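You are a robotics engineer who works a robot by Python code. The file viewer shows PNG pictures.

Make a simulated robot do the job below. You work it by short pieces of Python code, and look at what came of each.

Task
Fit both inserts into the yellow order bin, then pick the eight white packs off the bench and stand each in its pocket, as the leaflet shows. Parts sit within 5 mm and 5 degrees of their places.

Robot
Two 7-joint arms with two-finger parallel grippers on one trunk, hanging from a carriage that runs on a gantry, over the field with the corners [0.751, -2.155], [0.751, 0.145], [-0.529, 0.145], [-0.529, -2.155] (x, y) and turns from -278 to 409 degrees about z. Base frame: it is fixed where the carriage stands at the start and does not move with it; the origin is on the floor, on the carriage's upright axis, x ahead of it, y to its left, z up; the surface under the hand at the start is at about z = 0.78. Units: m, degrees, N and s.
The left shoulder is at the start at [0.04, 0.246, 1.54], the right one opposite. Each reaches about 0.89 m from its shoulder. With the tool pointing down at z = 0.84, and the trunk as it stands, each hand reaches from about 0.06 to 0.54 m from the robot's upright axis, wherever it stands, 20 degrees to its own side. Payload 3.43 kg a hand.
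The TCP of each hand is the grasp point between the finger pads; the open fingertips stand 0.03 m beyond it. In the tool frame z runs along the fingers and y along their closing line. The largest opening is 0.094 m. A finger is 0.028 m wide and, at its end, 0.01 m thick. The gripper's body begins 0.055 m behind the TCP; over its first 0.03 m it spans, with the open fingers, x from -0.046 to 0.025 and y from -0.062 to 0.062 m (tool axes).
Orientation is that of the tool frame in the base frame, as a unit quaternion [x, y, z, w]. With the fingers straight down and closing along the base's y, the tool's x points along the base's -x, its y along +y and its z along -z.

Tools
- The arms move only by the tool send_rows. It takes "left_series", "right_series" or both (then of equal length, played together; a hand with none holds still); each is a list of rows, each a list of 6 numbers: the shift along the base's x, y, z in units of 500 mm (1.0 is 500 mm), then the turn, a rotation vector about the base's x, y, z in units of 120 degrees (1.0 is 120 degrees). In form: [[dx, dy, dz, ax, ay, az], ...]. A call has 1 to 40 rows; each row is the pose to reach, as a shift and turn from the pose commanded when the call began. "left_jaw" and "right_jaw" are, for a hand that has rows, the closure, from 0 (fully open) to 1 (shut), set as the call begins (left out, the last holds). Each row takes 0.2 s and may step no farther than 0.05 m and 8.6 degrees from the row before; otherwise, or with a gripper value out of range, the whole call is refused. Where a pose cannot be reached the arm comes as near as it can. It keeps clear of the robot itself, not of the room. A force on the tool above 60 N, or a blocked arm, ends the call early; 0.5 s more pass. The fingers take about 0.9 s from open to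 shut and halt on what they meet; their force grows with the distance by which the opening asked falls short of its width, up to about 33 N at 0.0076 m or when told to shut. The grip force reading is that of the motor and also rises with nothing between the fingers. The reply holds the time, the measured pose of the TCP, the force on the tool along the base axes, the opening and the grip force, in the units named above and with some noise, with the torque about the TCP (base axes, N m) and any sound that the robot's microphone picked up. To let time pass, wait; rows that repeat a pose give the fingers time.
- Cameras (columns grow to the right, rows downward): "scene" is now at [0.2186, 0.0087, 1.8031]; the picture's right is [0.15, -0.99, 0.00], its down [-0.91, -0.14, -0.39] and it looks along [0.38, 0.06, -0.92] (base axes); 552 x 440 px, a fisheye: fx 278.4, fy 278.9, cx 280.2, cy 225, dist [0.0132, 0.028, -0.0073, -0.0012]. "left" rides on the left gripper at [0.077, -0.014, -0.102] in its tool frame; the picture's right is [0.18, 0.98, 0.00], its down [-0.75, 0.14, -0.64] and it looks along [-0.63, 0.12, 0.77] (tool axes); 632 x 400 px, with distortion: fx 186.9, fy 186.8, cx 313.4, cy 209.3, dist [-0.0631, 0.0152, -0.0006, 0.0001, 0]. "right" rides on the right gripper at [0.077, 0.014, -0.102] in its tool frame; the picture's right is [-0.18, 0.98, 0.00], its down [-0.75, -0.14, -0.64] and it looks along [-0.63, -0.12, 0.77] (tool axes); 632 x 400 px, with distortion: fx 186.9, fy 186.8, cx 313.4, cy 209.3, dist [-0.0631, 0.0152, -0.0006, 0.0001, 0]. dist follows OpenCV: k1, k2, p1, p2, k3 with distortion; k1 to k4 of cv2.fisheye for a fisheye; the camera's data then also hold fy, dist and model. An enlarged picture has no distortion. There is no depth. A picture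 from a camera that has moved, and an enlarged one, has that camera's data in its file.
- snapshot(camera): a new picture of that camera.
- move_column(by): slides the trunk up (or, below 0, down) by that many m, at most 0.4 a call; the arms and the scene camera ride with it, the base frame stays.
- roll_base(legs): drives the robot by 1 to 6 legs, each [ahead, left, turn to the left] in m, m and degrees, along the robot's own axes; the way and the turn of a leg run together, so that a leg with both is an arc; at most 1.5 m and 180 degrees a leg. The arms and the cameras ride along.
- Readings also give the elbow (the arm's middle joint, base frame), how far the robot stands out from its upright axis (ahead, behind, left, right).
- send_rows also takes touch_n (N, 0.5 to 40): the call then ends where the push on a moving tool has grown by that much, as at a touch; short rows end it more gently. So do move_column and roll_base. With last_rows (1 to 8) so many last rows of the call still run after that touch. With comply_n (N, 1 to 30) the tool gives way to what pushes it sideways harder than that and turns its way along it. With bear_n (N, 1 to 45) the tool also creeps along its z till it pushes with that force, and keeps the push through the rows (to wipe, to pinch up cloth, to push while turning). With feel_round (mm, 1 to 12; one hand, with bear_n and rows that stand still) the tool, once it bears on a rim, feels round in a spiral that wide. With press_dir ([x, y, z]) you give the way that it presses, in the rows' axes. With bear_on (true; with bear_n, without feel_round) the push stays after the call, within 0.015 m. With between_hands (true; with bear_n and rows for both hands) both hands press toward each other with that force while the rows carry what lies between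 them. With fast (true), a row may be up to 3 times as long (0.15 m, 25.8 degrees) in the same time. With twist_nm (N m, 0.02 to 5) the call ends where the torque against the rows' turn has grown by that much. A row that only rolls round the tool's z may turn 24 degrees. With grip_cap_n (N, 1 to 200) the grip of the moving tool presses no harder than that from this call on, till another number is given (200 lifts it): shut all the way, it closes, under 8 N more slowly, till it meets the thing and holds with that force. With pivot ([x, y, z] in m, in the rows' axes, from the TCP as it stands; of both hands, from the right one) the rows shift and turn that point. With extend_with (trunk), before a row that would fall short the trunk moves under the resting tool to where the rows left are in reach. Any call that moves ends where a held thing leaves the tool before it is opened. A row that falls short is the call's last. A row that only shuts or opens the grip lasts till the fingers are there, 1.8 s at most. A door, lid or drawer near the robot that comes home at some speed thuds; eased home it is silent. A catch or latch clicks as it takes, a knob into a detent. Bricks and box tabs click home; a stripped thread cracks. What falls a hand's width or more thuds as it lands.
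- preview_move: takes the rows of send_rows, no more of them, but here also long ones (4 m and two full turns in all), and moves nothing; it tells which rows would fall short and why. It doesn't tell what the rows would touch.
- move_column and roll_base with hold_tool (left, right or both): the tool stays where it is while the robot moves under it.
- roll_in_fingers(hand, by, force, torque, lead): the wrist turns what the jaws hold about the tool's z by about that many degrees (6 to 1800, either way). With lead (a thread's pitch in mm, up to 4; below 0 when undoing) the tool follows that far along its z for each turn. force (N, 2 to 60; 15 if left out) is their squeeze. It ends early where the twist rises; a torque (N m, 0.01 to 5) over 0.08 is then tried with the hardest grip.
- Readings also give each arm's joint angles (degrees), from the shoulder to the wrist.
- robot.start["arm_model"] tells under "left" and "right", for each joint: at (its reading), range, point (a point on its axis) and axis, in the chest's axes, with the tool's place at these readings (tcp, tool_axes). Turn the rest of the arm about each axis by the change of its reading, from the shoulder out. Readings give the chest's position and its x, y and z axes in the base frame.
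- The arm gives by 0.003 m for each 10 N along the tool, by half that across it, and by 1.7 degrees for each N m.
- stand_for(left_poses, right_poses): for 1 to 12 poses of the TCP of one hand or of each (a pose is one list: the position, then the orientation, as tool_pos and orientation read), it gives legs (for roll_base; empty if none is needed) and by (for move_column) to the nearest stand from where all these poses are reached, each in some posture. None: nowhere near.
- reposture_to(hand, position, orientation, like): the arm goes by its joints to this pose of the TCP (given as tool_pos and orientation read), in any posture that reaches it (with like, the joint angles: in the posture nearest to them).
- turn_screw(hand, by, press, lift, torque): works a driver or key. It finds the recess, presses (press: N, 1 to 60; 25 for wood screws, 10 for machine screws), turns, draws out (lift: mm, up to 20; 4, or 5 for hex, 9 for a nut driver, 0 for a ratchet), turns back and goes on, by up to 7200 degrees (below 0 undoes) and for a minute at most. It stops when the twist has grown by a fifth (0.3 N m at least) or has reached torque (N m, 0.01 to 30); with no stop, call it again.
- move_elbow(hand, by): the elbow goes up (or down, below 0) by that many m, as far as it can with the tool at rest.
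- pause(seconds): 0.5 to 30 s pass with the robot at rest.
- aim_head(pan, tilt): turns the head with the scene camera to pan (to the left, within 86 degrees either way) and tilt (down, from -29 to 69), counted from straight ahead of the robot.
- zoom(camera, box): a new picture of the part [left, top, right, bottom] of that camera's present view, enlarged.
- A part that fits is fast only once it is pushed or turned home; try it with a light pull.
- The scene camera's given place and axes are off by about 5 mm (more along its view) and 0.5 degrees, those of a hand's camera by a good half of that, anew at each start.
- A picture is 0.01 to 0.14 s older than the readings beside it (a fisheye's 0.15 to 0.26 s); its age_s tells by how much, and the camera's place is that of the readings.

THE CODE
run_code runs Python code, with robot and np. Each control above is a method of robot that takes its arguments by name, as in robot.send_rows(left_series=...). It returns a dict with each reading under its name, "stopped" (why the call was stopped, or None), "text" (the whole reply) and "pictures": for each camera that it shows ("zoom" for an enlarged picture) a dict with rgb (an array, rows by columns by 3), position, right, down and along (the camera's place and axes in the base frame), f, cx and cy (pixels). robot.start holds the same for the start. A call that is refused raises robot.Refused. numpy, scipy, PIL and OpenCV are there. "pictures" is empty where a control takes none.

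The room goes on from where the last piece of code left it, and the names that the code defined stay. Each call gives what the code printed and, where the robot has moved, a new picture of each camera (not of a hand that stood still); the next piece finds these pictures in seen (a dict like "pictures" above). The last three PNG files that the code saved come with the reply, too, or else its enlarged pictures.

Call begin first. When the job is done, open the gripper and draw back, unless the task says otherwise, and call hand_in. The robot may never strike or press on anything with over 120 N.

Request:
begin()

```text
The code runs in /workdir/runs/start0.
time: 0.0
left_tool_pos: [0.4799, 0.3577, 1.0495]
left_orientation: [0.0, 1.0, 0.0, 0.0]
left_wrist_force: [-0.5, 0.7, 0.0]
left_moment: [0.0, 0.01, 0.0]
left_grip_width: 0.0942
left_grip_force: 0.0
left_joint angles: [10.2, 3.6, 11.3, 88.5, 9.2, -99.3, -20.8]
left_elbow: [0.1291, 0.2726, 1.2118]
right_tool_pos: [0.6434, -0.1377, 1.0967]
right_orientation: [0.0, 1.0, 0.0, 0.001]
right_wrist_force: [0.2, -0.1, 0.0]
right_moment: [-0.01, -0.01, 0.04]
right_grip_width: 0.0942
right_grip_force: 0.1
right_joint angles: [41.8, -7.0, -7.8, 48.8, 1.0, -91.1, 9.4]
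right_elbow: [0.2879, -0.1994, 1.3098]
trunk travel left (down, up): [-0.693, 0.088]
robot x, y, heading: [0.0007, 0.0004, 0.0]
stands out: [0.689, 0.094, 0.42, 0.31]
chest position: [-0.0006, -0.0007, 1.5389]
chest axes: [[1.0, 0.0, 0.0], [0.0, 1.0, 0.0], [0.0, 0.0, 1.0]]
head pan, tilt: [8.4, 67.2]
at 0 s; pictures: scene, right, left
```

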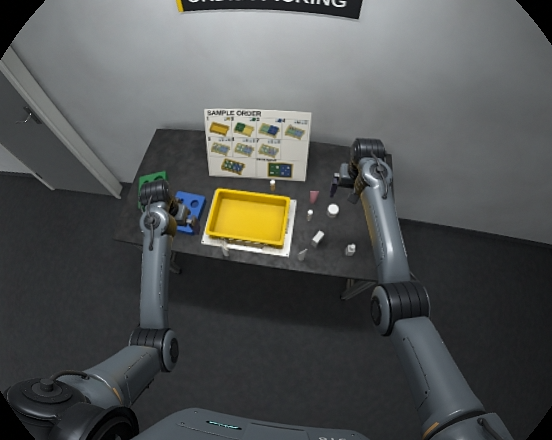

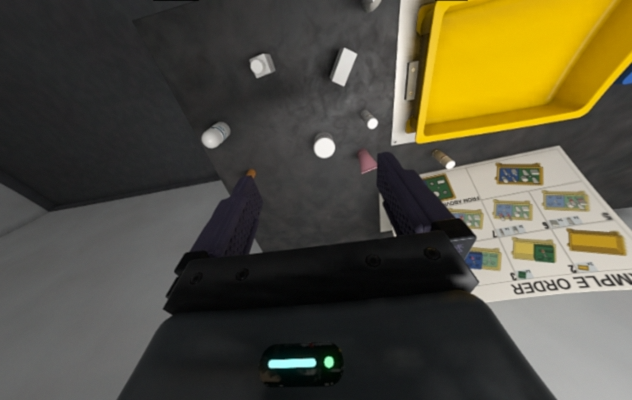

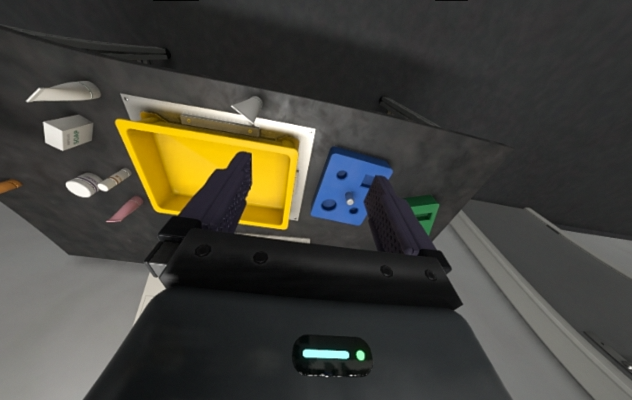

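```python
from PIL import Image
print(robot.start.keys())
print({k:(v if k!='rgb' else v.shape) for k,v in robot.start['pictures']['scene'].items()})
def sv(p,n): Image.fromarray(p['rgb']).save(n)
z=robot.zoom(camera='scene',box=[198,100,318,190]); p=z['pictures']['zoom']; print(p['rgb'].shape); sv(p,'a.png')
z=robot.zoom(camera='scene',box=[130,160,270,270]); p=z['pictures']['zoom']; sv(p,'b.png')
z=robot.zoom(camera='scene',box=[260,160,400,275]); p=z['pictures']['zoom']; sv(p,'c.png')
print({k:(v if k!='rgb' else v.shape) for k,v in p.items()})
print(robot.start['arm_model'])
```

```text
dict_keys(['stopped', 'text', 'time', 'left_tool_pos', 'left_orientation', 'left_wrist_force', 'left_moment', 'left_grip_width', 'left_grip_force', 'left_joint angles', 'left_elbow', 'right_tool_pos', 'right_orientation', 'right_wrist_force', 'right_moment', 'right_grip_width', 'right_grip_force', 'right_joint angles', 'right_elbow', 'trunk travel left (down, up)', 'robot x, y, heading', 'stands out', 'chest position', 'chest axes', 'head pan, tilt', 'pictures', 'arm_model'])
{'position': array([0.2186, 0.0087, 1.8031]), 'right': array([ 0.1465, -0.9892,  0.    ]), 'down': array([-0.912 , -0.1351, -0.3873]), 'along': array([ 0.3831,  0.0568, -0.922 ]), 'f': 278.4, 'cx': 280.2, 'cy': 225.0, 'fy': 278.9, 'dist': array([ 0.0132,  0.028 , -0.0073, -0.0012]), 'model': 'fisheye', 'age_s': 0.195, 'rgb': (440, 552, 3)}
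(552, 552, 3)
{'position': array([0.2186, 0.0087, 1.8031]), 'right': array([ 0.1465, -0.9892,  0.    ]), 'down': array([-0.912 , -0.1351, -0.3873]), 'along': array([ 0.3831,  0.0568, -0.922 ]), 'f': 1022.7, 'cx': 75.5, 'cy': 306.2, 'age_s': 0.195, 'rgb': (552, 552, 3)}
{'left': {'at': [10.15, 3.58, 11.28, 88.52, 9.16, -99.3, -20.78], 'range': [[-66.0, 170.0], [-23.0, 147.0], [-147.0, 147.0], [2.0, 144.0], [-84.0, 84.0], [-115.0, 115.0], [-172.0, 172.0]], 'point': [[0.04, 0.1732, 0.0], [0.04, 0.2462, 0.0], [0.0579, 0.2525, -0.0998], [0.1297, 0.2734, -0.327], [0.4083, 0.3309, -0.3128], [0.4804, 0.3583, -0.3001], [0.4804, 0.3583, -0.3551]], 'axis': [[0.0, -1.0, 0.0], [0.9843, 0.0, 0.1763], [-0.1759, -0.0624, 0.9824], [0.2033, -0.9788, -0.0258], [-0.1511, -0.0573, 0.9869], [0.3547, -0.935, 0.0], [0.0001, 0.0, 1.0]], 'slides': [False, False, False, False, False, False, False], 'tcp': [0.4804, 0.3583, -0.4901], 'tool_axes': [[-1.0, 0.0001, 0.0001], [0.0001, 1.0, 0.0], [-0.0001, 0.0, -1.0]]}, 'right': {'at': [41.82, -6.98, -7.79, 48.84, 1.05, -91.13, 9.4], 'range': [[-66.0, 170.0], [-23.0, 147.0], [-147.0, 147.0], [2.0, 144.0], [-84.0, 84.0], [-115.0, 115.0], [-172.0, 172.0]], 'point': [[0.04, -0.1732, 0.0], [0.04, -0.2462, 0.0], [0.1073, -0.2338, -0.0752], [0.287, -0.2008, -0.2296], [0.5659, -0.1494, -0.2552], [0.643, -0.1366, -0.2537], [0.643, -0.1367, -0.3087]], 'axis': [[0.0, -1.0, 0.0], [-0.7453, 0.0, -0.6667], [0.6618, 0.1215, -0.7398], [0.1813, -0.9834, 0.0006], [0.0196, 0.003, -0.9998], [0.1633, -0.9866, 0.0003], [0.0001, -0.0003, -1.0]], 'slides': [False, False, False, False, False, False, False], 'tcp': [0.643, -0.1367, -0.4437], 'tool_axes': [[-1.0, 0.0001, -0.0001], [0.0001, 1.0, -0.0003], [0.0001, -0.0003, -1.0]]}}
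at 0 s; pictures: a.png, b.png, c.png
```

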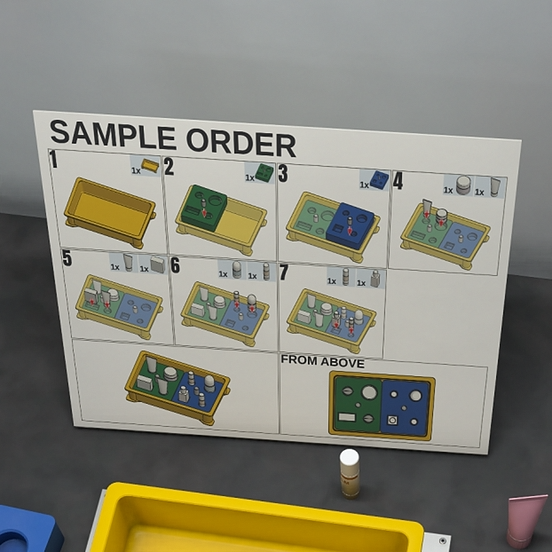

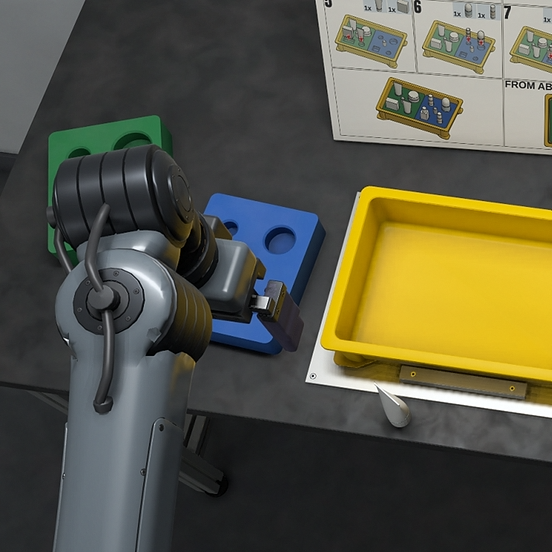

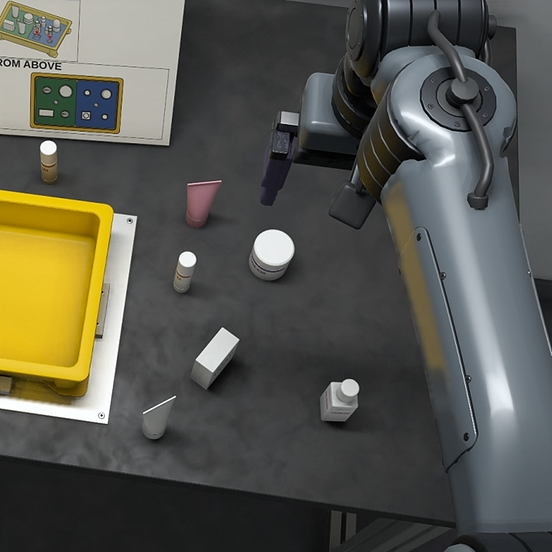

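```python
z=robot.zoom(camera='scene',box=[204,114,260,154]); sv(z['pictures']['zoom'],'a.png')
z=robot.zoom(camera='scene',box=[254,114,314,158]); sv(z['pictures']['zoom'],'b.png')
z=robot.zoom(camera='scene',box=[255,150,305,185]); sv(z['pictures']['zoom'],'c.png')
```

```text
at 0 s; pictures: a.png, b.png, c.png
```

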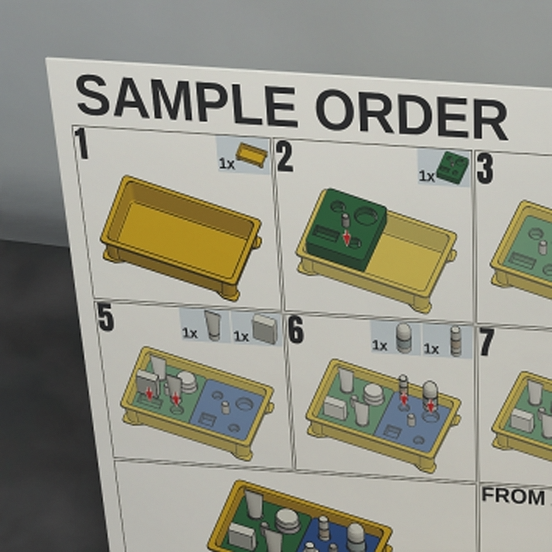

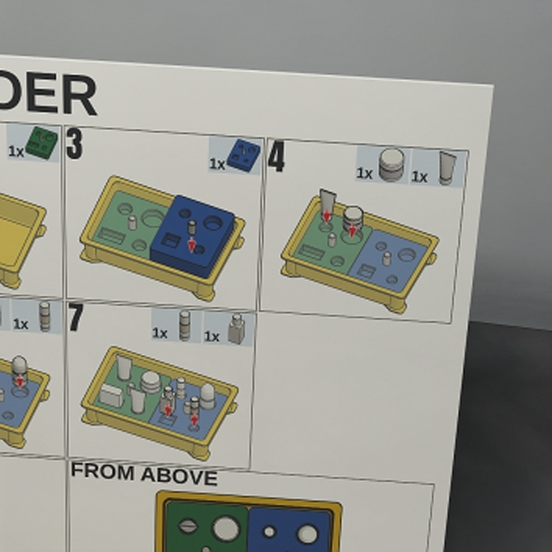

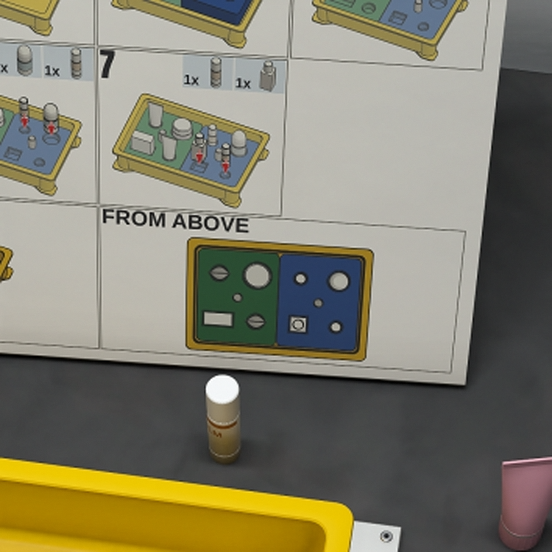

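```python
import cv2, json
from scipy.spatial.transform import Rotation as Rot
np.set_printoptions(precision=4, suppress=True, linewidth=160)
def ray(p,uv):
    uv=np.array(uv,float).reshape(-1,2)
    K=np.array([[p['f'],0,p['cx']],[0,p.get('fy',p['f']),p['cy']],[0,0,1.]])
    if 'dist' in p and p.get('dist') is not None:
        if p.get('model')=='fisheye':
            n=cv2.fisheye.undistortPoints(uv.reshape(-1,1,2),K,np.array(p['dist'],float)).reshape(-1,2)
        else:
            n=cv2.undistortPointsIter(uv.reshape(-1,1,2),K,np.array(p['dist'],float),None,None,(3,100,1e-9)).reshape(-1,2)
    else:
        n=np.c_[(uv[:,0]-K[0,2])/K[0,0],(uv[:,1]-K[1,2])/K[1,1]]
    d=n[:,:1]*np.array(p['right'])+n[:,1:]*np.array(p['down'])+np.array(p['along'])
    return d/np.linalg.norm(d,axis=1,keepdims=True)
def onz(p,uv,z):
    d=ray(p,uv); o=np.array(p['position'])
    r=o+d*((z-o[2])/d[:,2:3])
    return r[0] if len(r)==1 else r
def proj(p,X):
    X=np.array(X,float).reshape(-1,3)-np.array(p['position'])
    c=np.c_[X@np.array(p['right']),X@np.array(p['down']),X@np.array(p['along'])]
    K=np.array([[p['f'],0,p['cx']],[0,p.get('fy',p['f']),p['cy']],[0,0,1.]])
    if p.get('dist') is not None:
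        if p.get('model')=='fisheye':
            u,_=cv2.fisheye.projectPoints(c.reshape(-1,1,3),np.zeros(3),np.zeros(3),K,np.array(p['dist'],float))
        else:
            u,_=cv2.projectPoints(c.reshape(-1,1,3),np.zeros(3),np.zeros(3),K,np.array(p['dist'],float))
        return u.reshape(-1,2)
    return np.c_[K[0,0]*c[:,0]/c[:,2]+K[0,2],K[1,1]*c[:,1]/c[:,2]+K[1,2]]
def tri(obs):
    A=np.zeros((3,3));b=np.zeros(3);L=[]
    for p,uv in obs:
        d=ray(p,uv)[0];o=np.array(p['position']);M=np.eye(3)-np.outer(d,d);A+=M;b+=M@o;L.append((M,o))
    X=np.linalg.solve(A,b)
    return X,[float(np.linalg.norm(M@(X-o))) for M,o in L]
S0=robot.start['pictures']['scene']
for n,uv,z in [('binFL',(205,236),.84),('binFR',(287,245),.84),('binBR',(291,197),.84),('binBL',(215,188),.84),('blue',(189,212),.81),('green',(153,187),.81),('tubeL',(226,254),.78),('tubeR',(302,259),.78),('soap',(316,243),.78),('bottle',(350,253),.78),('jar',(333,214),.78),('stick',(309,219),.78),('pink',(314,202),.78),('brown',(273,190),.78),('leafL',(208,176),.78),('leafR',(305,181),.78),('tableFL',(115,239),.78),('tableBL',(157,128),.78),('tableFR',(370,281),.78)]:
    print(n,onz(S0,uv,z))
print({k:(v if k!='rgb' else v.shape) for k,v in robot.start['pictures']['left'].items()})
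print(robot.start['text'])
```

```text
binFL [0.5326 0.3426 0.84  ]
binFR [0.5443 0.0319 0.84  ]
binBR [0.7429 0.0435 0.84  ]
binBL [0.7413 0.3547 0.84  ]
blue [0.6335 0.4475 0.81  ]
green [0.7293 0.6559 0.81  ]
tubeL [0.4925 0.2617 0.78  ]
tubeR [ 0.5169 -0.0312  0.78  ]
soap [ 0.5889 -0.0777  0.78  ]
bottle [ 0.5664 -0.2158  0.78  ]
jar [ 0.7238 -0.1354  0.78  ]
stick [ 0.6867 -0.0394  0.78  ]
pink [ 0.7667 -0.0521  0.78  ]
brown [0.7978 0.1254 0.78  ]
leafL [0.8303 0.4245 0.78  ]
leafR [ 0.8628 -0.004   0.78  ]
tableFL [0.4718 0.7788 0.78  ]
tableBL [1.0978 0.7979 0.78  ]
tableFR [ 0.464  -0.3034  0.78  ]
{'position': array([0.4029, 0.3444, 1.1506]), 'right': array([-0.1835,  0.983 , -0.0001]), 'down': array([0.7536, 0.1408, 0.642 ]), 'along': array([ 0.6312,  0.1178, -0.7666]), 'f': 186.9, 'cx': 313.4, 'cy': 209.3, 'fy': 186.8, 'dist': array([-0.0631,  0.0152, -0.0006,  0.0001,  0.    ]), 'model': 'radial', 'age_s': 0.014, 'rgb': (400, 632, 3)}
time: 0.0
left_tool_pos: [0.4799, 0.3577, 1.0495]
left_orientation: [0.0, 1.0, 0.0, 0.0]
left_wrist_force: [-0.5, 0.7, 0.0]
left_moment: [0.0, 0.01, 0.0]
left_grip_width: 0.0942
left_grip_force: 0.0
left_joint angles: [10.2, 3.6, 11.3, 88.5, 9.2, -99.3, -20.8]
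left_elbow: [0.1291, 0.2726, 1.2118]
right_tool_pos: [0.6434, -0.1377, 1.0967]
right_orientation: [0.0, 1.0, 0.0, 0.001]
right_wrist_force: [0.2, -0.1, 0.0]
right_moment: [-0.01, -0.01, 0.04]
right_grip_width: 0.0942
right_grip_force: 0.1
right_joint angles: [41.8, -7.0, -7.8, 48.8, 1.0, -91.1, 9.4]
right_elbow: [0.2879, -0.1994, 1.3098]
trunk travel left (down, up): [-0.693, 0.088]
robot x, y, heading: [0.0007, 0.0004, 0.0]
stands out: [0.689, 0.094, 0.42, 0.31]
chest position: [-0.0006, -0.0007, 1.5389]
chest axes: [[1.0, 0.0, 0.0], [0.0, 1.0, 0.0], [0.0, 0.0, 1.0]]
head pan, tilt: [8.4, 67.2]
at 0 s; pictures: none, as the robot has not moved
```

```python
R0=Rot.from_quat([0,1,0,0])
ST={'r':robot.start}
def upd(r):
    ST['r']=r; return r
def P(h): return np.array(ST['r'][h+'_tool_pos'],float)
def Q(h): return Rot.from_quat(ST['r'][h+'_orientation'])
def ori(yaw=0,tilt=0,roll=0):
    # tilt>0: fingers lean to the hand's own 'ahead' (away from camera side)
    return Rot.from_euler('z',yaw,degrees=True)*Rot.from_euler('y',-tilt,degrees=True)*Rot.from_euler('x',roll,degrees=True)*R0
def mkrows(h,pos=None,R=None,step=0.04,astep=7.5,n=None,p0=None,R_0=None):
    p0=P(h) if p0 is None else p0; R_0=Q(h) if R_0 is None else R_0
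    d=np.zeros(3) if pos is None else np.array(pos,float)-p0
    rv=np.zeros(3) if R is None else (R*R_0.inv()).as_rotvec(degrees=True)
    m=max(1,int(np.ceil(np.linalg.norm(d)/step)),int(np.ceil(np.linalg.norm(rv)/astep)))
    if n: m=max(m,n)
    return [list(np.r_[d*(i/m)/0.5,rv*(i/m)/120]) for i in range(1,m+1)]
def brief(r,hs=('left','right')):
    for h in hs:
        R=Rot.from_quat(r[h+'_orientation']); e=(R*R0.inv()).as_euler('ZYX',degrees=True)
        print(h,'pos',np.array(r[h+'_tool_pos']),'ypr',e.round(1),'F',r[h+'_wrist_force'],'M',r[h+'_moment'],'w',r[h+'_grip_width'],'gf',r[h+'_grip_force'])
    print('t',r['time'],'stopped',r['stopped'],'base',r['robot x, y, heading'],'chest z',r['chest position'][2])
    ex=[l for l in r['text'].split('\n') if not any(l.startswith(k) for k in ('time','left_','right_','trunk travel','robot x','stands out','chest ','head pan','at '))]
    if ex: print('  >>',ex)
def go(h,pos=None,R=None,jaw=None,step=0.04,astep=7.5,n=None,hold=0,quiet=False,**kw):
    rows=mkrows(h,pos,R,step,astep,n); rows+= [rows[-1]]*hold
    a={h+'_series':[[float(x) for x in r] for r in rows]}
    if jaw is not None: a[h+'_jaw']=float(jaw)
    r=upd(robot.send_rows(**a,**kw))
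    if not quiet: brief(r,(h,))
    return r
def go2(pl,Rl,pr,Rr,**kw):
    n=max(len(mkrows('left',pl,Rl)),len(mkrows('right',pr,Rr)))
    f=lambda rows:[[float(x) for x in r] for r in rows]
    r=upd(robot.send_rows(left_series=f(mkrows('left',pl,Rl,n=n)),right_series=f(mkrows('right',pr,Rr,n=n)),**kw)); brief(r); return r
r=go2([0.25,0.52,1.12],ori(0),[0.27,-0.45,1.12],ori(0))
print(r['text'])
```

```text
left pos [0.2494 0.519  1.1187] ypr [ 0.  -0.1 -0.1] F [0.5, 0.6, -0.3] M [-0.01, -0.01, 0.02] w 0.0942 gf 0.1
right pos [ 0.2684 -0.4492  1.1199] ypr [-0.1 -0.2 -0.1] F [0.0, -0.5, 0.9] M [0.0, 0.02, 0.01] w 0.0942 gf 0.1
t 5.8 stopped None base [0.0007, 0.0004, 0.0] chest z 1.5385
  >> ["left joints allow a turn about the tool's z of: [130.0, -10.0]", "right joints allow a turn about the tool's z of: [50.0, -280.0]"]
time: 5.8
left_tool_pos: [0.2494, 0.519, 1.1187]
left_orientation: [0.0, 1.0, -0.001, 0.001]
left_wrist_force: [0.5, 0.6, -0.3]
left_moment: [-0.01, -0.01, 0.02]
left_grip_width: 0.0942
left_grip_force: 0.1
left_joint angles: [-10.3, 2.8, 41.9, 117.5, 23.5, -113.4, -62.9]
left_elbow: [0.0007, 0.2807, 1.2034]
right_tool_pos: [0.2684, -0.4492, 1.1199]
right_orientation: [0.001, 1.0, -0.001, 0.002]
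right_wrist_force: [0.0, -0.5, 0.9]
right_moment: [0.0, 0.02, 0.01]
right_grip_width: 0.0942
right_grip_force: 0.1
right_joint angles: [60.1, 91.3, -93.0, 121.9, -60.8, -16.2, 116.5]
right_elbow: [0.0591, -0.5847, 1.5276]
left joints allow a turn about the tool's z of: [130.0, -10.0]
right joints allow a turn about the tool's z of: [50.0, -280.0]
trunk travel left (down, up): [-0.693, 0.088]
robot x, y, heading: [0.0007, 0.0004, 0.0]
stands out: [0.334, 0.094, 0.581, 0.654]
chest position: [-0.0005, -0.0006, 1.5385]
chest axes: [[1.0, 0.0001, 0.0002], [-0.0001, 1.0, 0.0001], [-0.0002, -0.0001, 1.0]]
head pan, tilt: [8.4, 67.2]
at 6 s; pictures: scene, right, left
```

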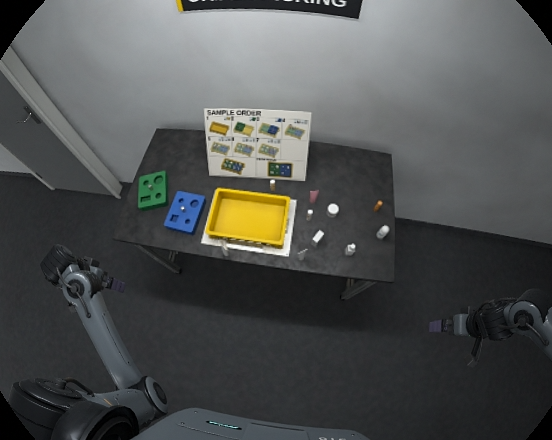

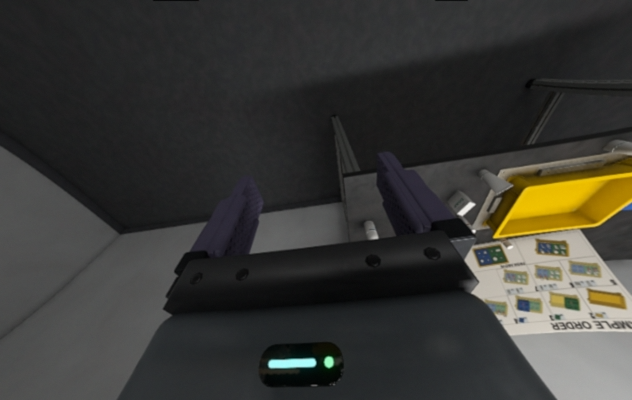

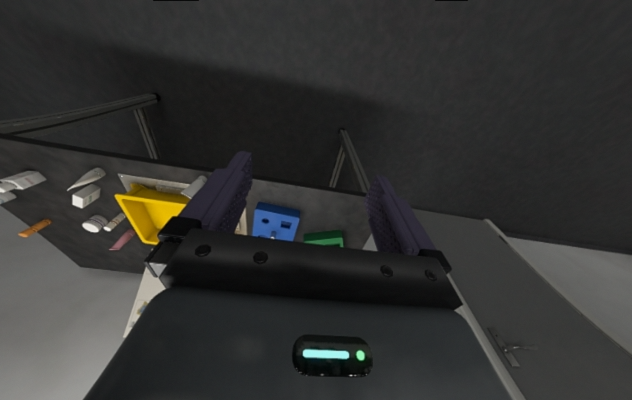

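```python
V={}
def zm(name,cam,box,save=True):
    p=robot.zoom(camera=cam,box=[int(b) for b in box])['pictures']['zoom']; V[name]=p
    if save: sv(p,name+'.png')
    return p
zm('s0_ins','scene',[128,155,220,247]); zm('s0_bin','scene',[198,170,302,274]); zm('s0_packs','scene',[290,172,396,278])
```

```text
at 6 s; pictures: s0_ins.png, s0_bin.png, s0_packs.png
```

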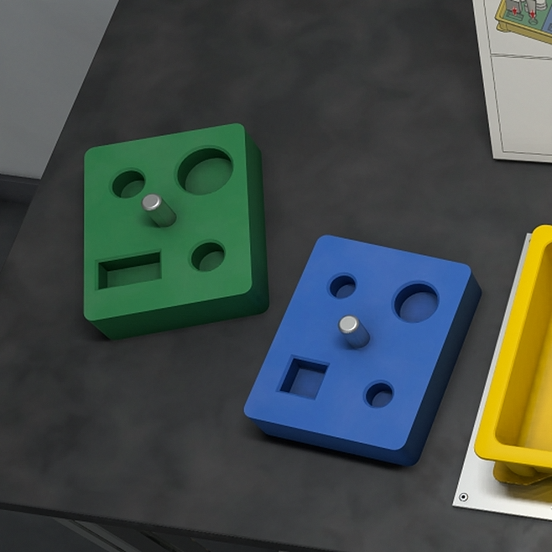

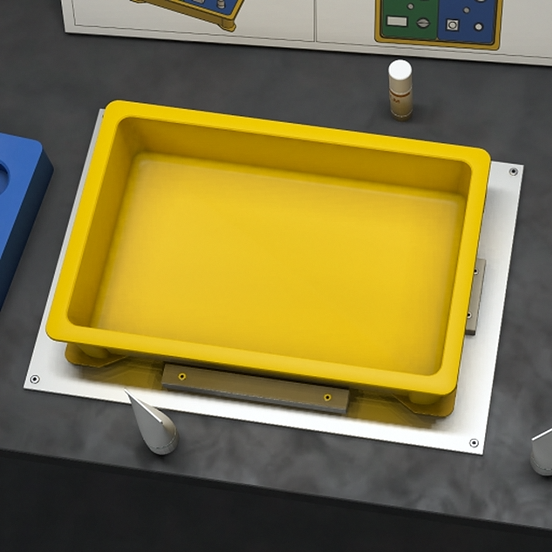

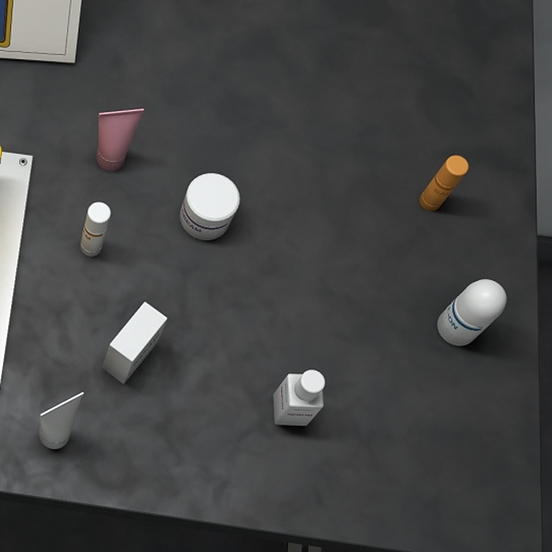

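```python
r=upd(robot.roll_base(legs=[[0.3,0.0,0]])); brief(r)
r=upd(robot.move_column(by=-0.05)); brief(r)
r=upd(robot.aim_head(pan=10,tilt=69)); brief(r)
s=robot.snapshot(camera='scene')['pictures']['scene']; print(s['position'])
def zat(name,cam,X,half,snap=None):
    s=snap or robot.snapshot(camera=cam)['pictures'][cam]
    u=proj(s,X)[0]; H,W=s['rgb'].shape[:2]
    return zm(name,cam,[max(0,u[0]-half),max(0,u[1]-half),min(W,u[0]+half),min(H,u[1]+half)])
zat('s1_leaf','scene',[0.88,0.21,0.93],80,s)
zat('s1_bin','scene',[0.64,0.19,0.82],62,s)
zat('s1_ins','scene',[0.68,0.55,0.81],55,s)
```

```text
left pos [0.5507 0.5204 1.1187] ypr [ 0.2 -0.   0.1] F [-0.3, -1.0, 0.1] M [0.0, 0.0, 0.04] w 0.0942 gf 0.0
right pos [ 0.5737 -0.4475  1.1213] ypr [ 0.  -0.2 -0.1] F [-0.7, 0.6, 0.3] M [-0.01, 0.0, 0.02] w 0.0942 gf 0.1
t 8.1 stopped None base [0.3018, -0.0016, -0.1] chest z 1.5389
left pos [0.5519 0.5204 1.069 ] ypr [ 0.2 -0.   0.1] F [0.3, 0.3, -0.4] M [0.0, -0.01, 0.03] w 0.0942 gf 0.0
right pos [ 0.5732 -0.4481  1.0697] ypr [ 0.  -0.2 -0.1] F [-0.2, -0.6, 0.4] M [0.01, -0.02, 0.0] w 0.0942 gf 0.1
t 9.3 stopped None base [0.3023, -0.0016, -0.1] chest z 1.4902
left pos [0.5518 0.5204 1.0688] ypr [ 0.2 -0.   0.1] F [-0.2, 0.5, 0.3] M [-0.03, 0.0, 0.01] w 0.0942 gf 0.0
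right pos [ 0.5733 -0.4481  1.0698] ypr [ 0.  -0.2 -0.1] F [0.2, 0.2, 0.3] M [-0.03, -0.01, 0.0] w 0.0942 gf 0.1
t 10.3 stopped None base [0.3023, -0.0016, -0.1] chest z 1.4902
[0.5186 0.0111 1.7514]
at 10 s; pictures: scene, right, left, s1_leaf.png, s1_bin.png, s1_ins.png
```

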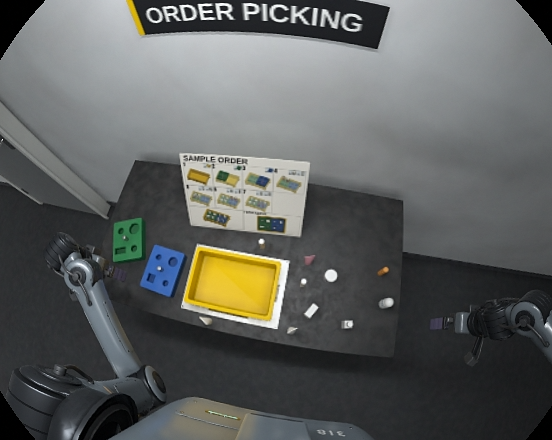

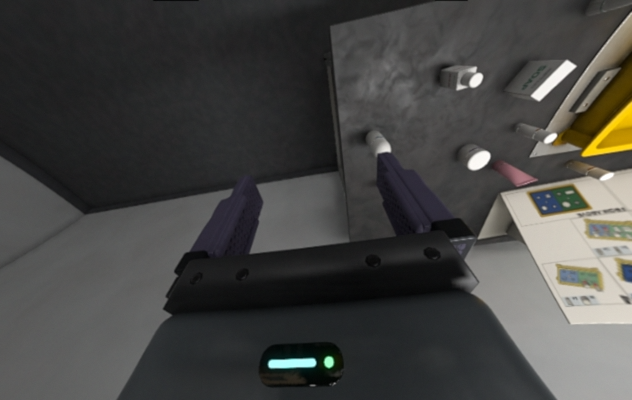

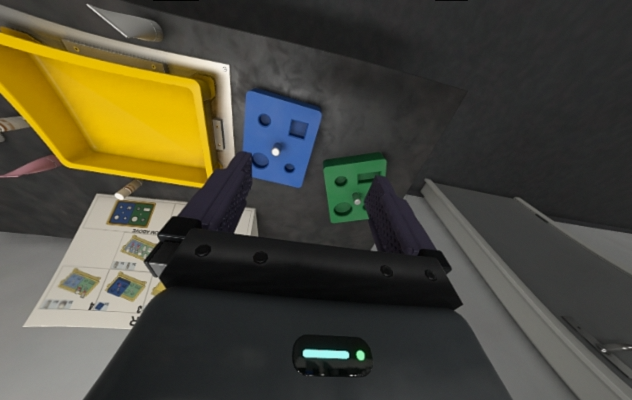

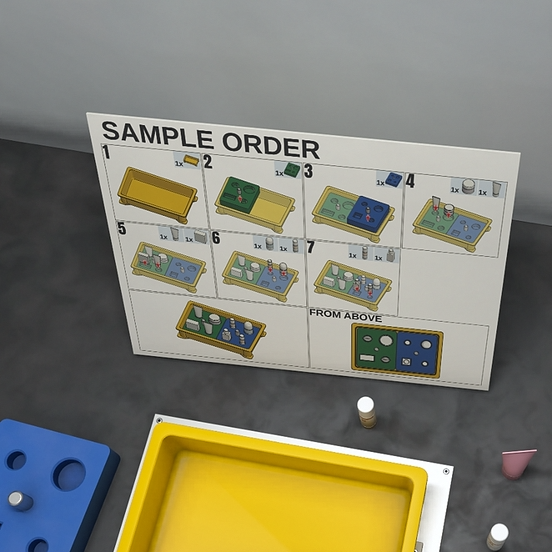

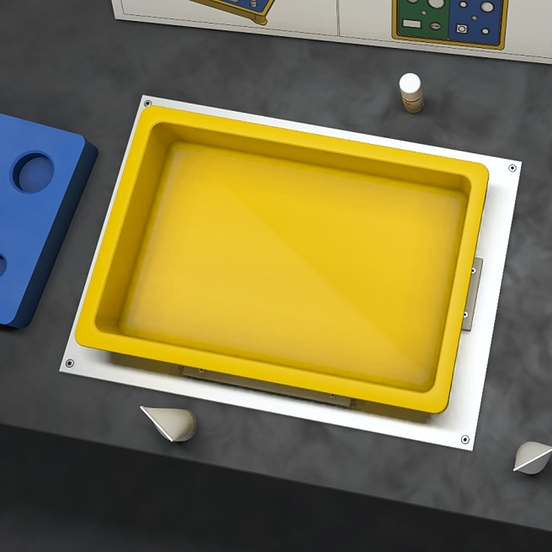

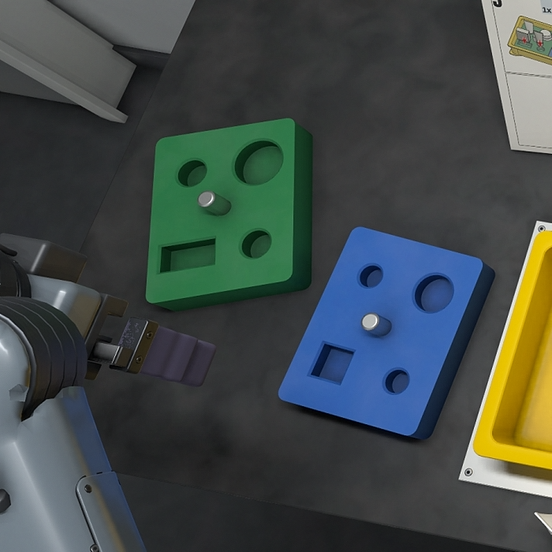

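```python
zat('s1_packs','scene',[0.64,-0.18,0.80],62,s)
zm('s1_l1','scene',[232,186,300,240]); zm('s1_l2','scene',[183,182,250,236])
```

```text
at 10 s; pictures: s1_packs.png, s1_l1.png, s1_l2.png
```

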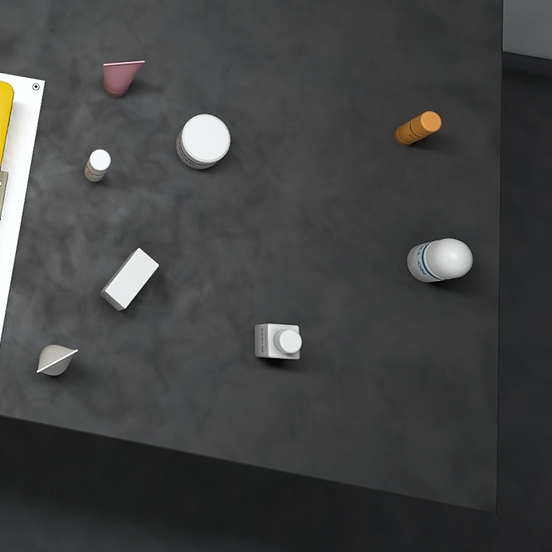

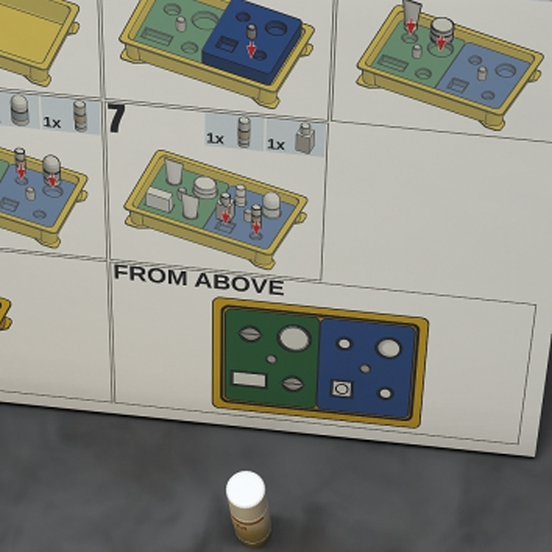

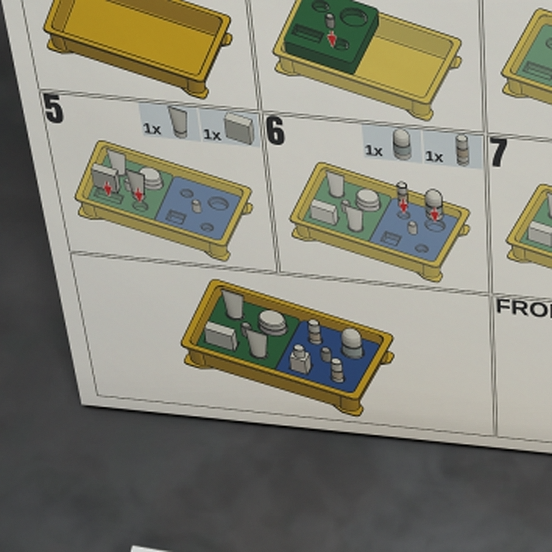

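```python
T=lambda a,u,b,v: tri([(V[a],u),(V[b],v)])
for n,u,v in [('gpin',(151.5,202.5),(206,199)),('bpin',(349,324),(370,321)),('g_jar',(205,170),(258,162)),('g_t1',(128.5,183),(192,173)),('g_t2',(207,256),(256.5,244)),('b_roll',(415.5,302),(434,293)),('b_s1',(343,285),(371,276)),('b_s2',(379,394),(397,381)),('b_sq',(306,378),(333,363))]:
    print(n,*T('s0_ins',u,'s1_ins',v))
for n,u,v in [('scrFL',(34.5,379.5),(69.5,363.5)),('scrFR',(473.5,443),(465,440)),('scrBR',(513.5,171.5),(512.5,168)),('stickB',(400,69),(409.5,82.5)),('tubeLa',(126,391),(140,406)),('tubeLb',(162,425),(171,441)),('rimFL',(48,337),(78,342)),('rimFR',(453,391),(444,410)),('rimBR',(488,152),(486,166)),('rimBL',(109,102),(145,109))]:
    print(n,*T('s0_bin',u,'s1_bin',v))
for n,u,v in [('jar',(213,196),(205.5,138)),('stick',(99,212),(99.5,159)),('orange',(457,165),(431,121)),('bottle',(312,382),(289.5,341.5)),('soap1',(146,303),(139,248)),('soap2',(167,318),(159,265)),('soap3',(132,361),(124,308)),('soap4',(110,345),(104,291)),('tubeRa',(41,415),(38,372)),('tubeRb',(83,393),(77,350)),('pinka',(99,112),(104,65)),('pinkb',(143,109),(145,62)),('roll',(486,299),(452,258))]:
    print(n,*T('s0_packs',u,'s1_packs',v))
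```

```text
gpin [0.7102 0.6471 0.8517] [0.00043386111978600865, 0.0004338611197858447]
bpin [0.6297 0.4621 0.8507] [0.00013828039757147112, 0.00013828039757136974]
g_jar [0.7588 0.6303 0.8277] [0.0004277164655001637, 0.0004277164655002935]
g_t1 [0.7374 0.6877 0.8277] [0.0007657450870849872, 0.0007657450870846245]
g_t2 [0.6831 0.6039 0.8241] [0.0009856322401881877, 0.000985632240188204]
b_roll [0.6677 0.4279 0.8238] [0.0006909899639158688, 0.0006909899639157487]
b_s1 [0.672  0.4871 0.8281] [0.0005046343396159016, 0.0005046343396159958]
b_s2 [0.5865 0.4344 0.8239] [0.0005426809899419583, 0.0005426809899420321]
b_sq [0.5916 0.4948 0.8236] [9.172431861396134e-05, 9.172431861394681e-05]
scrFL [0.5237 0.3601 0.7924] [0.0003537424064263147, 0.0003537424064264077]
scrFR [0.523  0.0276 0.7926] [1.4816105343384538e-05, 1.4816105343390664e-05]
scrBR [0.7495 0.0269 0.7949] [9.754349916711571e-05, 9.7543499167113e-05]
stickB [0.7912 0.1235 0.8586] [9.106339409428556e-05, 9.106339409431508e-05]
tubeLa [0.5032 0.271  0.8645] [0.0006938580305168225, 0.000693858030516738]
tubeLb [0.4834 0.2416 0.8622] [0.000909515170113653, 0.0009095151701136321]
rimFL [0.5401 0.3393 0.8467] [0.0008573714446882356, 0.0008573714446879752]
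rimFR [0.5409 0.0461 0.8511] [0.00011177366367994138, 0.00011177366367996682]
rimBR [0.7339 0.0475 0.8504] [0.0004522879514062139, 0.0004522879514062132]
rimBL [0.73   0.3377 0.8579] [0.0009267068525801134, 0.0009267068525801567]
jar [ 0.721  -0.1278  0.8334] [0.00028214541626271796, 0.0002821454162628042]
stick [ 0.6824 -0.0378  0.8559] [0.00026356204777704, 0.0002635620477770321]
orange [ 0.7644 -0.3133  0.8566] [0.00023562254054069624, 0.00023562254054083754]
bottle [ 0.5656 -0.207   0.86  ] [0.0002956545704755506, 0.00029565457047555727]
soap1 [ 0.6177 -0.082   0.8416] [0.0005353298425842686, 0.0005353298425842581]
soap2 [ 0.6068 -0.0994  0.8439] [2.337532863184284e-05, 2.3375328631856668e-05]
soap3 [ 0.5683 -0.0758  0.844 ] [0.00040836058236955435, 0.00040836058236953457]
soap4 [ 0.5785 -0.058   0.8443] [0.0005609374250859022, 0.0005609374250859116]
tubeRa [ 0.5085 -0.0132  0.8693] [0.0002625130633409109, 0.0002625130633409017]
tubeRb [ 0.5296 -0.0411  0.8687] [8.286039391014383e-05, 8.286039391017919e-05]
pinka [ 0.758  -0.0282  0.8783] [0.0003527874526607126, 0.0003527874526607079]
pinkb [ 0.7677 -0.0625  0.8752] [0.0004705209797332792, 0.00047052097973331985]
roll [ 0.6538 -0.3358  0.8532] [0.0009051167152657586, 0.0009051167152659127]
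at 10 s; pictures: none, as the robot has not moved
```

```python
r=upd(robot.roll_base(legs=[[0.0,0.1,0]])); brief(r)
rows=mkrows('left',[0.66,0.47,0.96],ori(0))
print(robot.preview_move(left_series=[[float(x) for x in q] for q in rows])['text'][:600])
r=go('left',[0.66,0.47,0.97],ori(0))
print(r['left_joint angles'])
s=robot.snapshot(camera='left')['pictures']['left']
zat('l_a','left',[0.63,0.462,0.825],95,s)
zat('l_b','left',[0.63,0.462,0.85],34,s)
```

```text
left pos [0.5509 0.6183 1.0686] ypr [ 0.2 -0.   0.1] F [0.0, -1.0, -0.3] M [-0.01, -0.01, -0.02] w 0.0942 gf 0.0
right pos [ 0.5707 -0.35    1.0692] ypr [ 0.  -0.2 -0.1] F [-0.6, -0.4, 0.1] M [0.01, 0.01, 0.0] w 0.0942 gf 0.0
t 11.8 stopped None base [0.3021, 0.098, 0.4] chest z 1.4901
every row is in reach
left pos [0.6603 0.4714 0.9707] ypr [0.2 0.1 0.1] F [0.3, 0.1, 0.5] M [-0.02, -0.01, 0.0] w 0.0942 gf 0.1
t 13.4 stopped None base [0.3021, 0.0985, 0.4] chest z 1.4902
  >> ["left joints allow a turn about the tool's z of: [200.0, -240.0]"]
[-8.3, 1.2, 13.2, 104.3, 24.3, -97.2, -37.0]
at 13 s; pictures: scene, right, left, l_a.png, l_b.png
```

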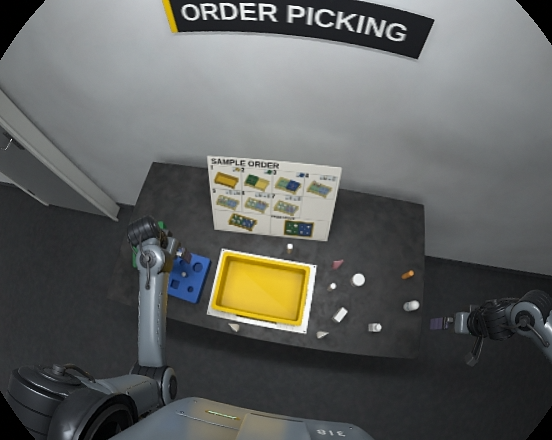

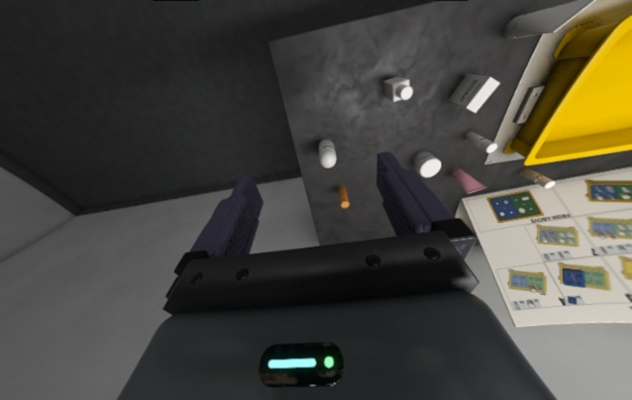

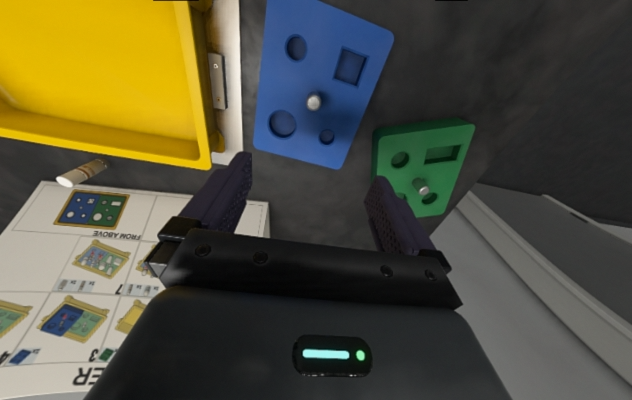

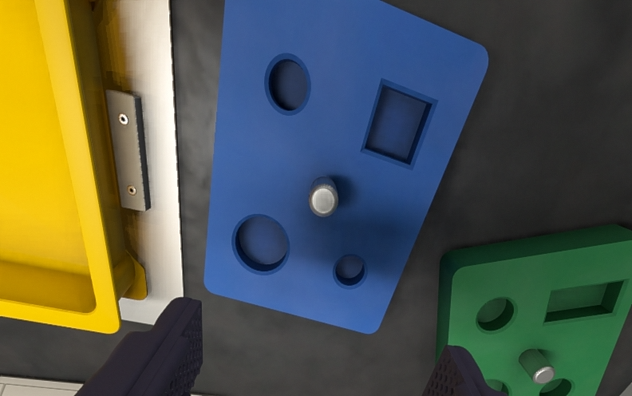

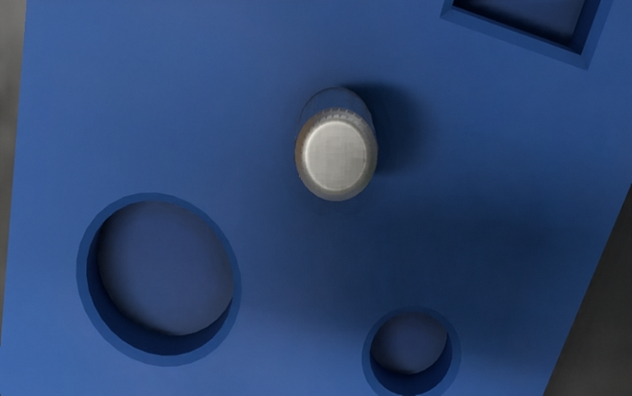

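```python
from PIL import ImageDraw
CAL={'left':(np.zeros(3),np.zeros(3)),'right':(np.zeros(3),np.zeros(3)),'scene':(np.zeros(3),np.zeros(3))}
def cor(p,cal=None):
    rv,t=CAL[p['cam']] if cal is None else cal
    M=np.c_[p['right'],p['down'],p['along']]; U,_,Vt=np.linalg.svd(M); M=U@Vt
    q=dict(p); q['position']=np.array(p['position'])+M@t
    M2=M@Rot.from_rotvec(rv).as_matrix(); q['right'],q['down'],q['along']=M2.T
    return q
def ortho(p,c,half,res=0.0002):
    hx,hy=(half,half) if np.isscalar(half) else half
    nx=int(round(2*hx/res))+1; ny=int(round(2*hy/res))+1
    xs=c[0]+hx-np.arange(nx)*res; ys=c[1]+hy-np.arange(ny)*res
    X,Y=np.meshgrid(xs,ys,indexing='ij')
    u=proj(p,np.c_[X.ravel(),Y.ravel(),np.full(X.size,c[2])]).astype(np.float32).reshape(nx,ny,2)
    return cv2.remap(p['rgb'],u[...,0],u[...,1],cv2.INTER_CUBIC)
def snap(cam):
    p=robot.snapshot(camera=cam)['pictures'][cam]; p['cam']=cam; return p
def look(cam,X,rad,s=None,name=None):
    s=s or snap(cam); H,W=s['rgb'].shape[:2]
    X=np.array(X,float)
    pts=X+rad*np.array([[1,0,0],[-1,0,0],[0,1,0],[0,-1,0],[0,0,1],[0,0,-1],[.7,.7,0],[-.7,.7,0],[.7,-.7,0],[-.7,-.7,0]])
    u=proj(cor(s),pts); lo=u.min(0); hi=u.max(0); c=(lo+hi)/2
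    if not(0<c[0]<W and 0<c[1]<H): return None
    hh=np.maximum((hi-lo)/2,[20,20])
    b=[max(0,c[0]-hh[0]),max(0,c[1]-hh[1]),min(W,c[0]+hh[0]),min(H,c[1]+hh[1])]
    p=robot.zoom(camera=cam,box=[int(round(x)) for x in b])['pictures']['zoom']; p['cam']=cam
    if name: V[name]=p; sv(p,name+'.png')
    return p
def sheet(ims,name,cols=4):
    h=max(i.shape[0] for i in ims); w=max(i.shape[1] for i in ims); rows=(len(ims)+cols-1)//cols
    S=np.full((rows*(h+2),min(cols,len(ims))*(w+2),3),255,np.uint8)
    for k,i in enumerate(ims): S[(k//cols)*(h+2):(k//cols)*(h+2)+i.shape[0],(k%cols)*(w+2):(k%cols)*(w+2)+i.shape[1]]=i
    Image.fromarray(S).save(name)
for i in range(4):
    r=robot.snapshot(camera='left'); p=r['pictures']['left']; print(p['position'],p['along'],p['right'],r.get('left_tool_pos'),r.get('left_orientation'))
print(r['text'])
p=look('left',[0.63,0.462,0.825],0.09); print(p['f'],p['cx'],p['cy'],p['position'],p['along'])
Image.fromarray(ortho(cor(p),[0.63,0.462,0.822],0.11,0.0003)).save('o.png')
```

```text
[0.5834 0.4564 1.0719] [ 0.6299  0.122  -0.767 ] [-0.1883  0.9821  0.0016] None None
[0.5834 0.4564 1.0719] [ 0.6299  0.122  -0.767 ] [-0.1883  0.9821  0.0016] None None
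[0.5834 0.4564 1.0719] [ 0.6299  0.122  -0.767 ] [-0.1883  0.9821  0.0016] None None
[0.5834 0.4564 1.0719] [ 0.6299  0.122  -0.767 ] [-0.1883  0.9821  0.0016] None None
taken
406.2 329.7 476.9 [0.5834 0.4564 1.0719] [ 0.6299  0.122  -0.767 ]
at 13 s; pictures: o.png
```

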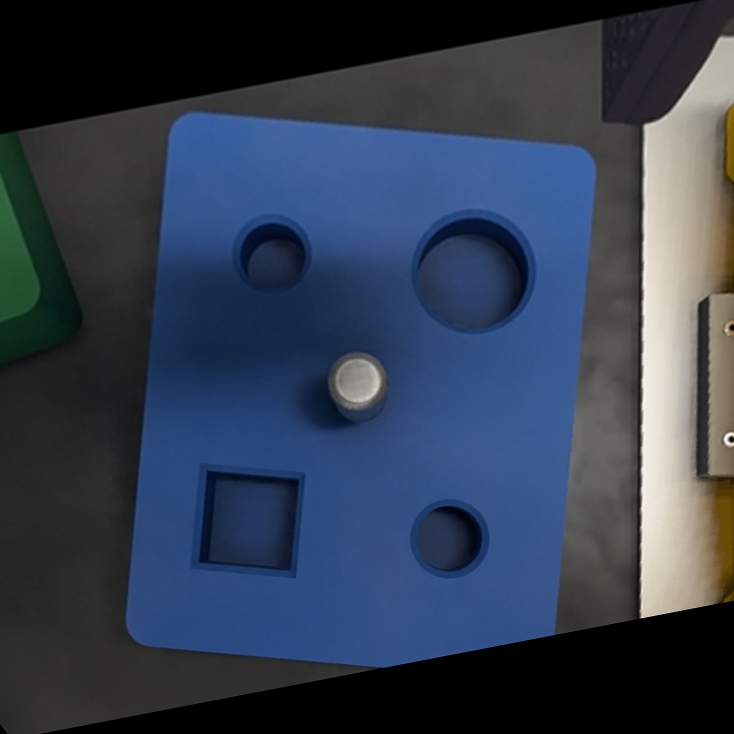

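```python
FE={'bpin':[0.629,0.463,0.846],'gpin':[0.710,0.647,0.846],'sFL':[0.5237,0.3601,0.785],'sBL':[0.75,0.36,0.785],'st1':[0.615,0.353,0.795],'st2':[0.650,0.353,0.795]}
OBS={'left':[],'right':[]}
def collect(h,FE):
    s=snap(h); o={'s':s,'P':P(h),'Q':Q(h)}
    for k,X in FE.items():
        p=look(h,X,0.016,s)
        if p is not None: o[k]=p
    OBS[h].append(o)
poses=[([0.64,0.43,0.98],0,0),([0.62,0.42,0.98],-45,0),([0.62,0.40,0.98],-90,0),([0.60,0.43,0.99],-135,0),([0.62,0.52,0.99],-90,25),([0.57,0.43,0.98],0,25),([0.64,0.43,0.98],45,0),([0.63,0.45,0.98],90,0),([0.62,0.36,0.99],90,25),([0.61,0.45,0.98],135,0)]
for pos,y,t in poses:
    r=go('left',pos,ori(y,t),hold=2,quiet=True)
    print(P('left'),(Q('left')*ori(y,t).inv()).magnitude()*57.3,r['stopped'],r['left_joint angles'])
    if r['stopped']: break
    collect('left',FE)
ims=[]
for k in FE:
    for o in OBS['left']:
        ims.append(ortho(o[k],FE[k],0.014,0.0002) if k in o else np.zeros((141,141,3),np.uint8))
sheet(ims,'sheet.png',len(OBS['left']))
```

```text
[0.6398 0.4287 0.9815] 0.42879193550273176 None [-13.8, 1.6, 6.8, 111.1, 25.4, -98.2, -31.7]
[0.6195 0.4207 0.9778] 0.4060323589696048 None [-17.6, -2.7, 11.5, 114.5, 7.3, -96.7, -64.5]
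[0.6212 0.4006 0.9804] 0.3624505456726876 None [-17.9, -4.9, 12.7, 115.2, -7.7, -96.6, -95.8]
[0.6003 0.4305 0.9885] 0.35240146930649185 None [-16.6, -12.2, 25.7, 118.0, -22.9, -98.6, -141.0]
[0.6179 0.5175 0.9902] 0.3558268825535588 None [8.9, -12.0, 54.7, 100.0, 2.4, -115.2, -144.0]
[0.6068 0.4968 0.9892] 67.22774416699865 None [1.5, -13.7, 45.6, 106.4, 35.0, -111.7, -146.8]
[0.6381 0.4306 0.98  ] 0.3634095026410853 None [-9.7, 13.2, -8.6, 106.8, 65.8, -102.2, -9.5]
[0.632  0.448  0.9794] 0.1146172703031904 None [-10.6, 12.7, -4.8, 107.0, 66.6, -102.7, 31.0]
[0.6191 0.3619 0.9913] 0.34461882157882506 None [11.0, 39.9, -63.6, 111.6, 50.1, -109.9, 100.0]
[0.6102 0.4484 0.978 ] 0.33335630227355856 None [-14.1, 12.2, -4.0, 109.9, 67.9, -102.0, 74.5]
at 33 s; pictures: scene, left, sheet.png
```

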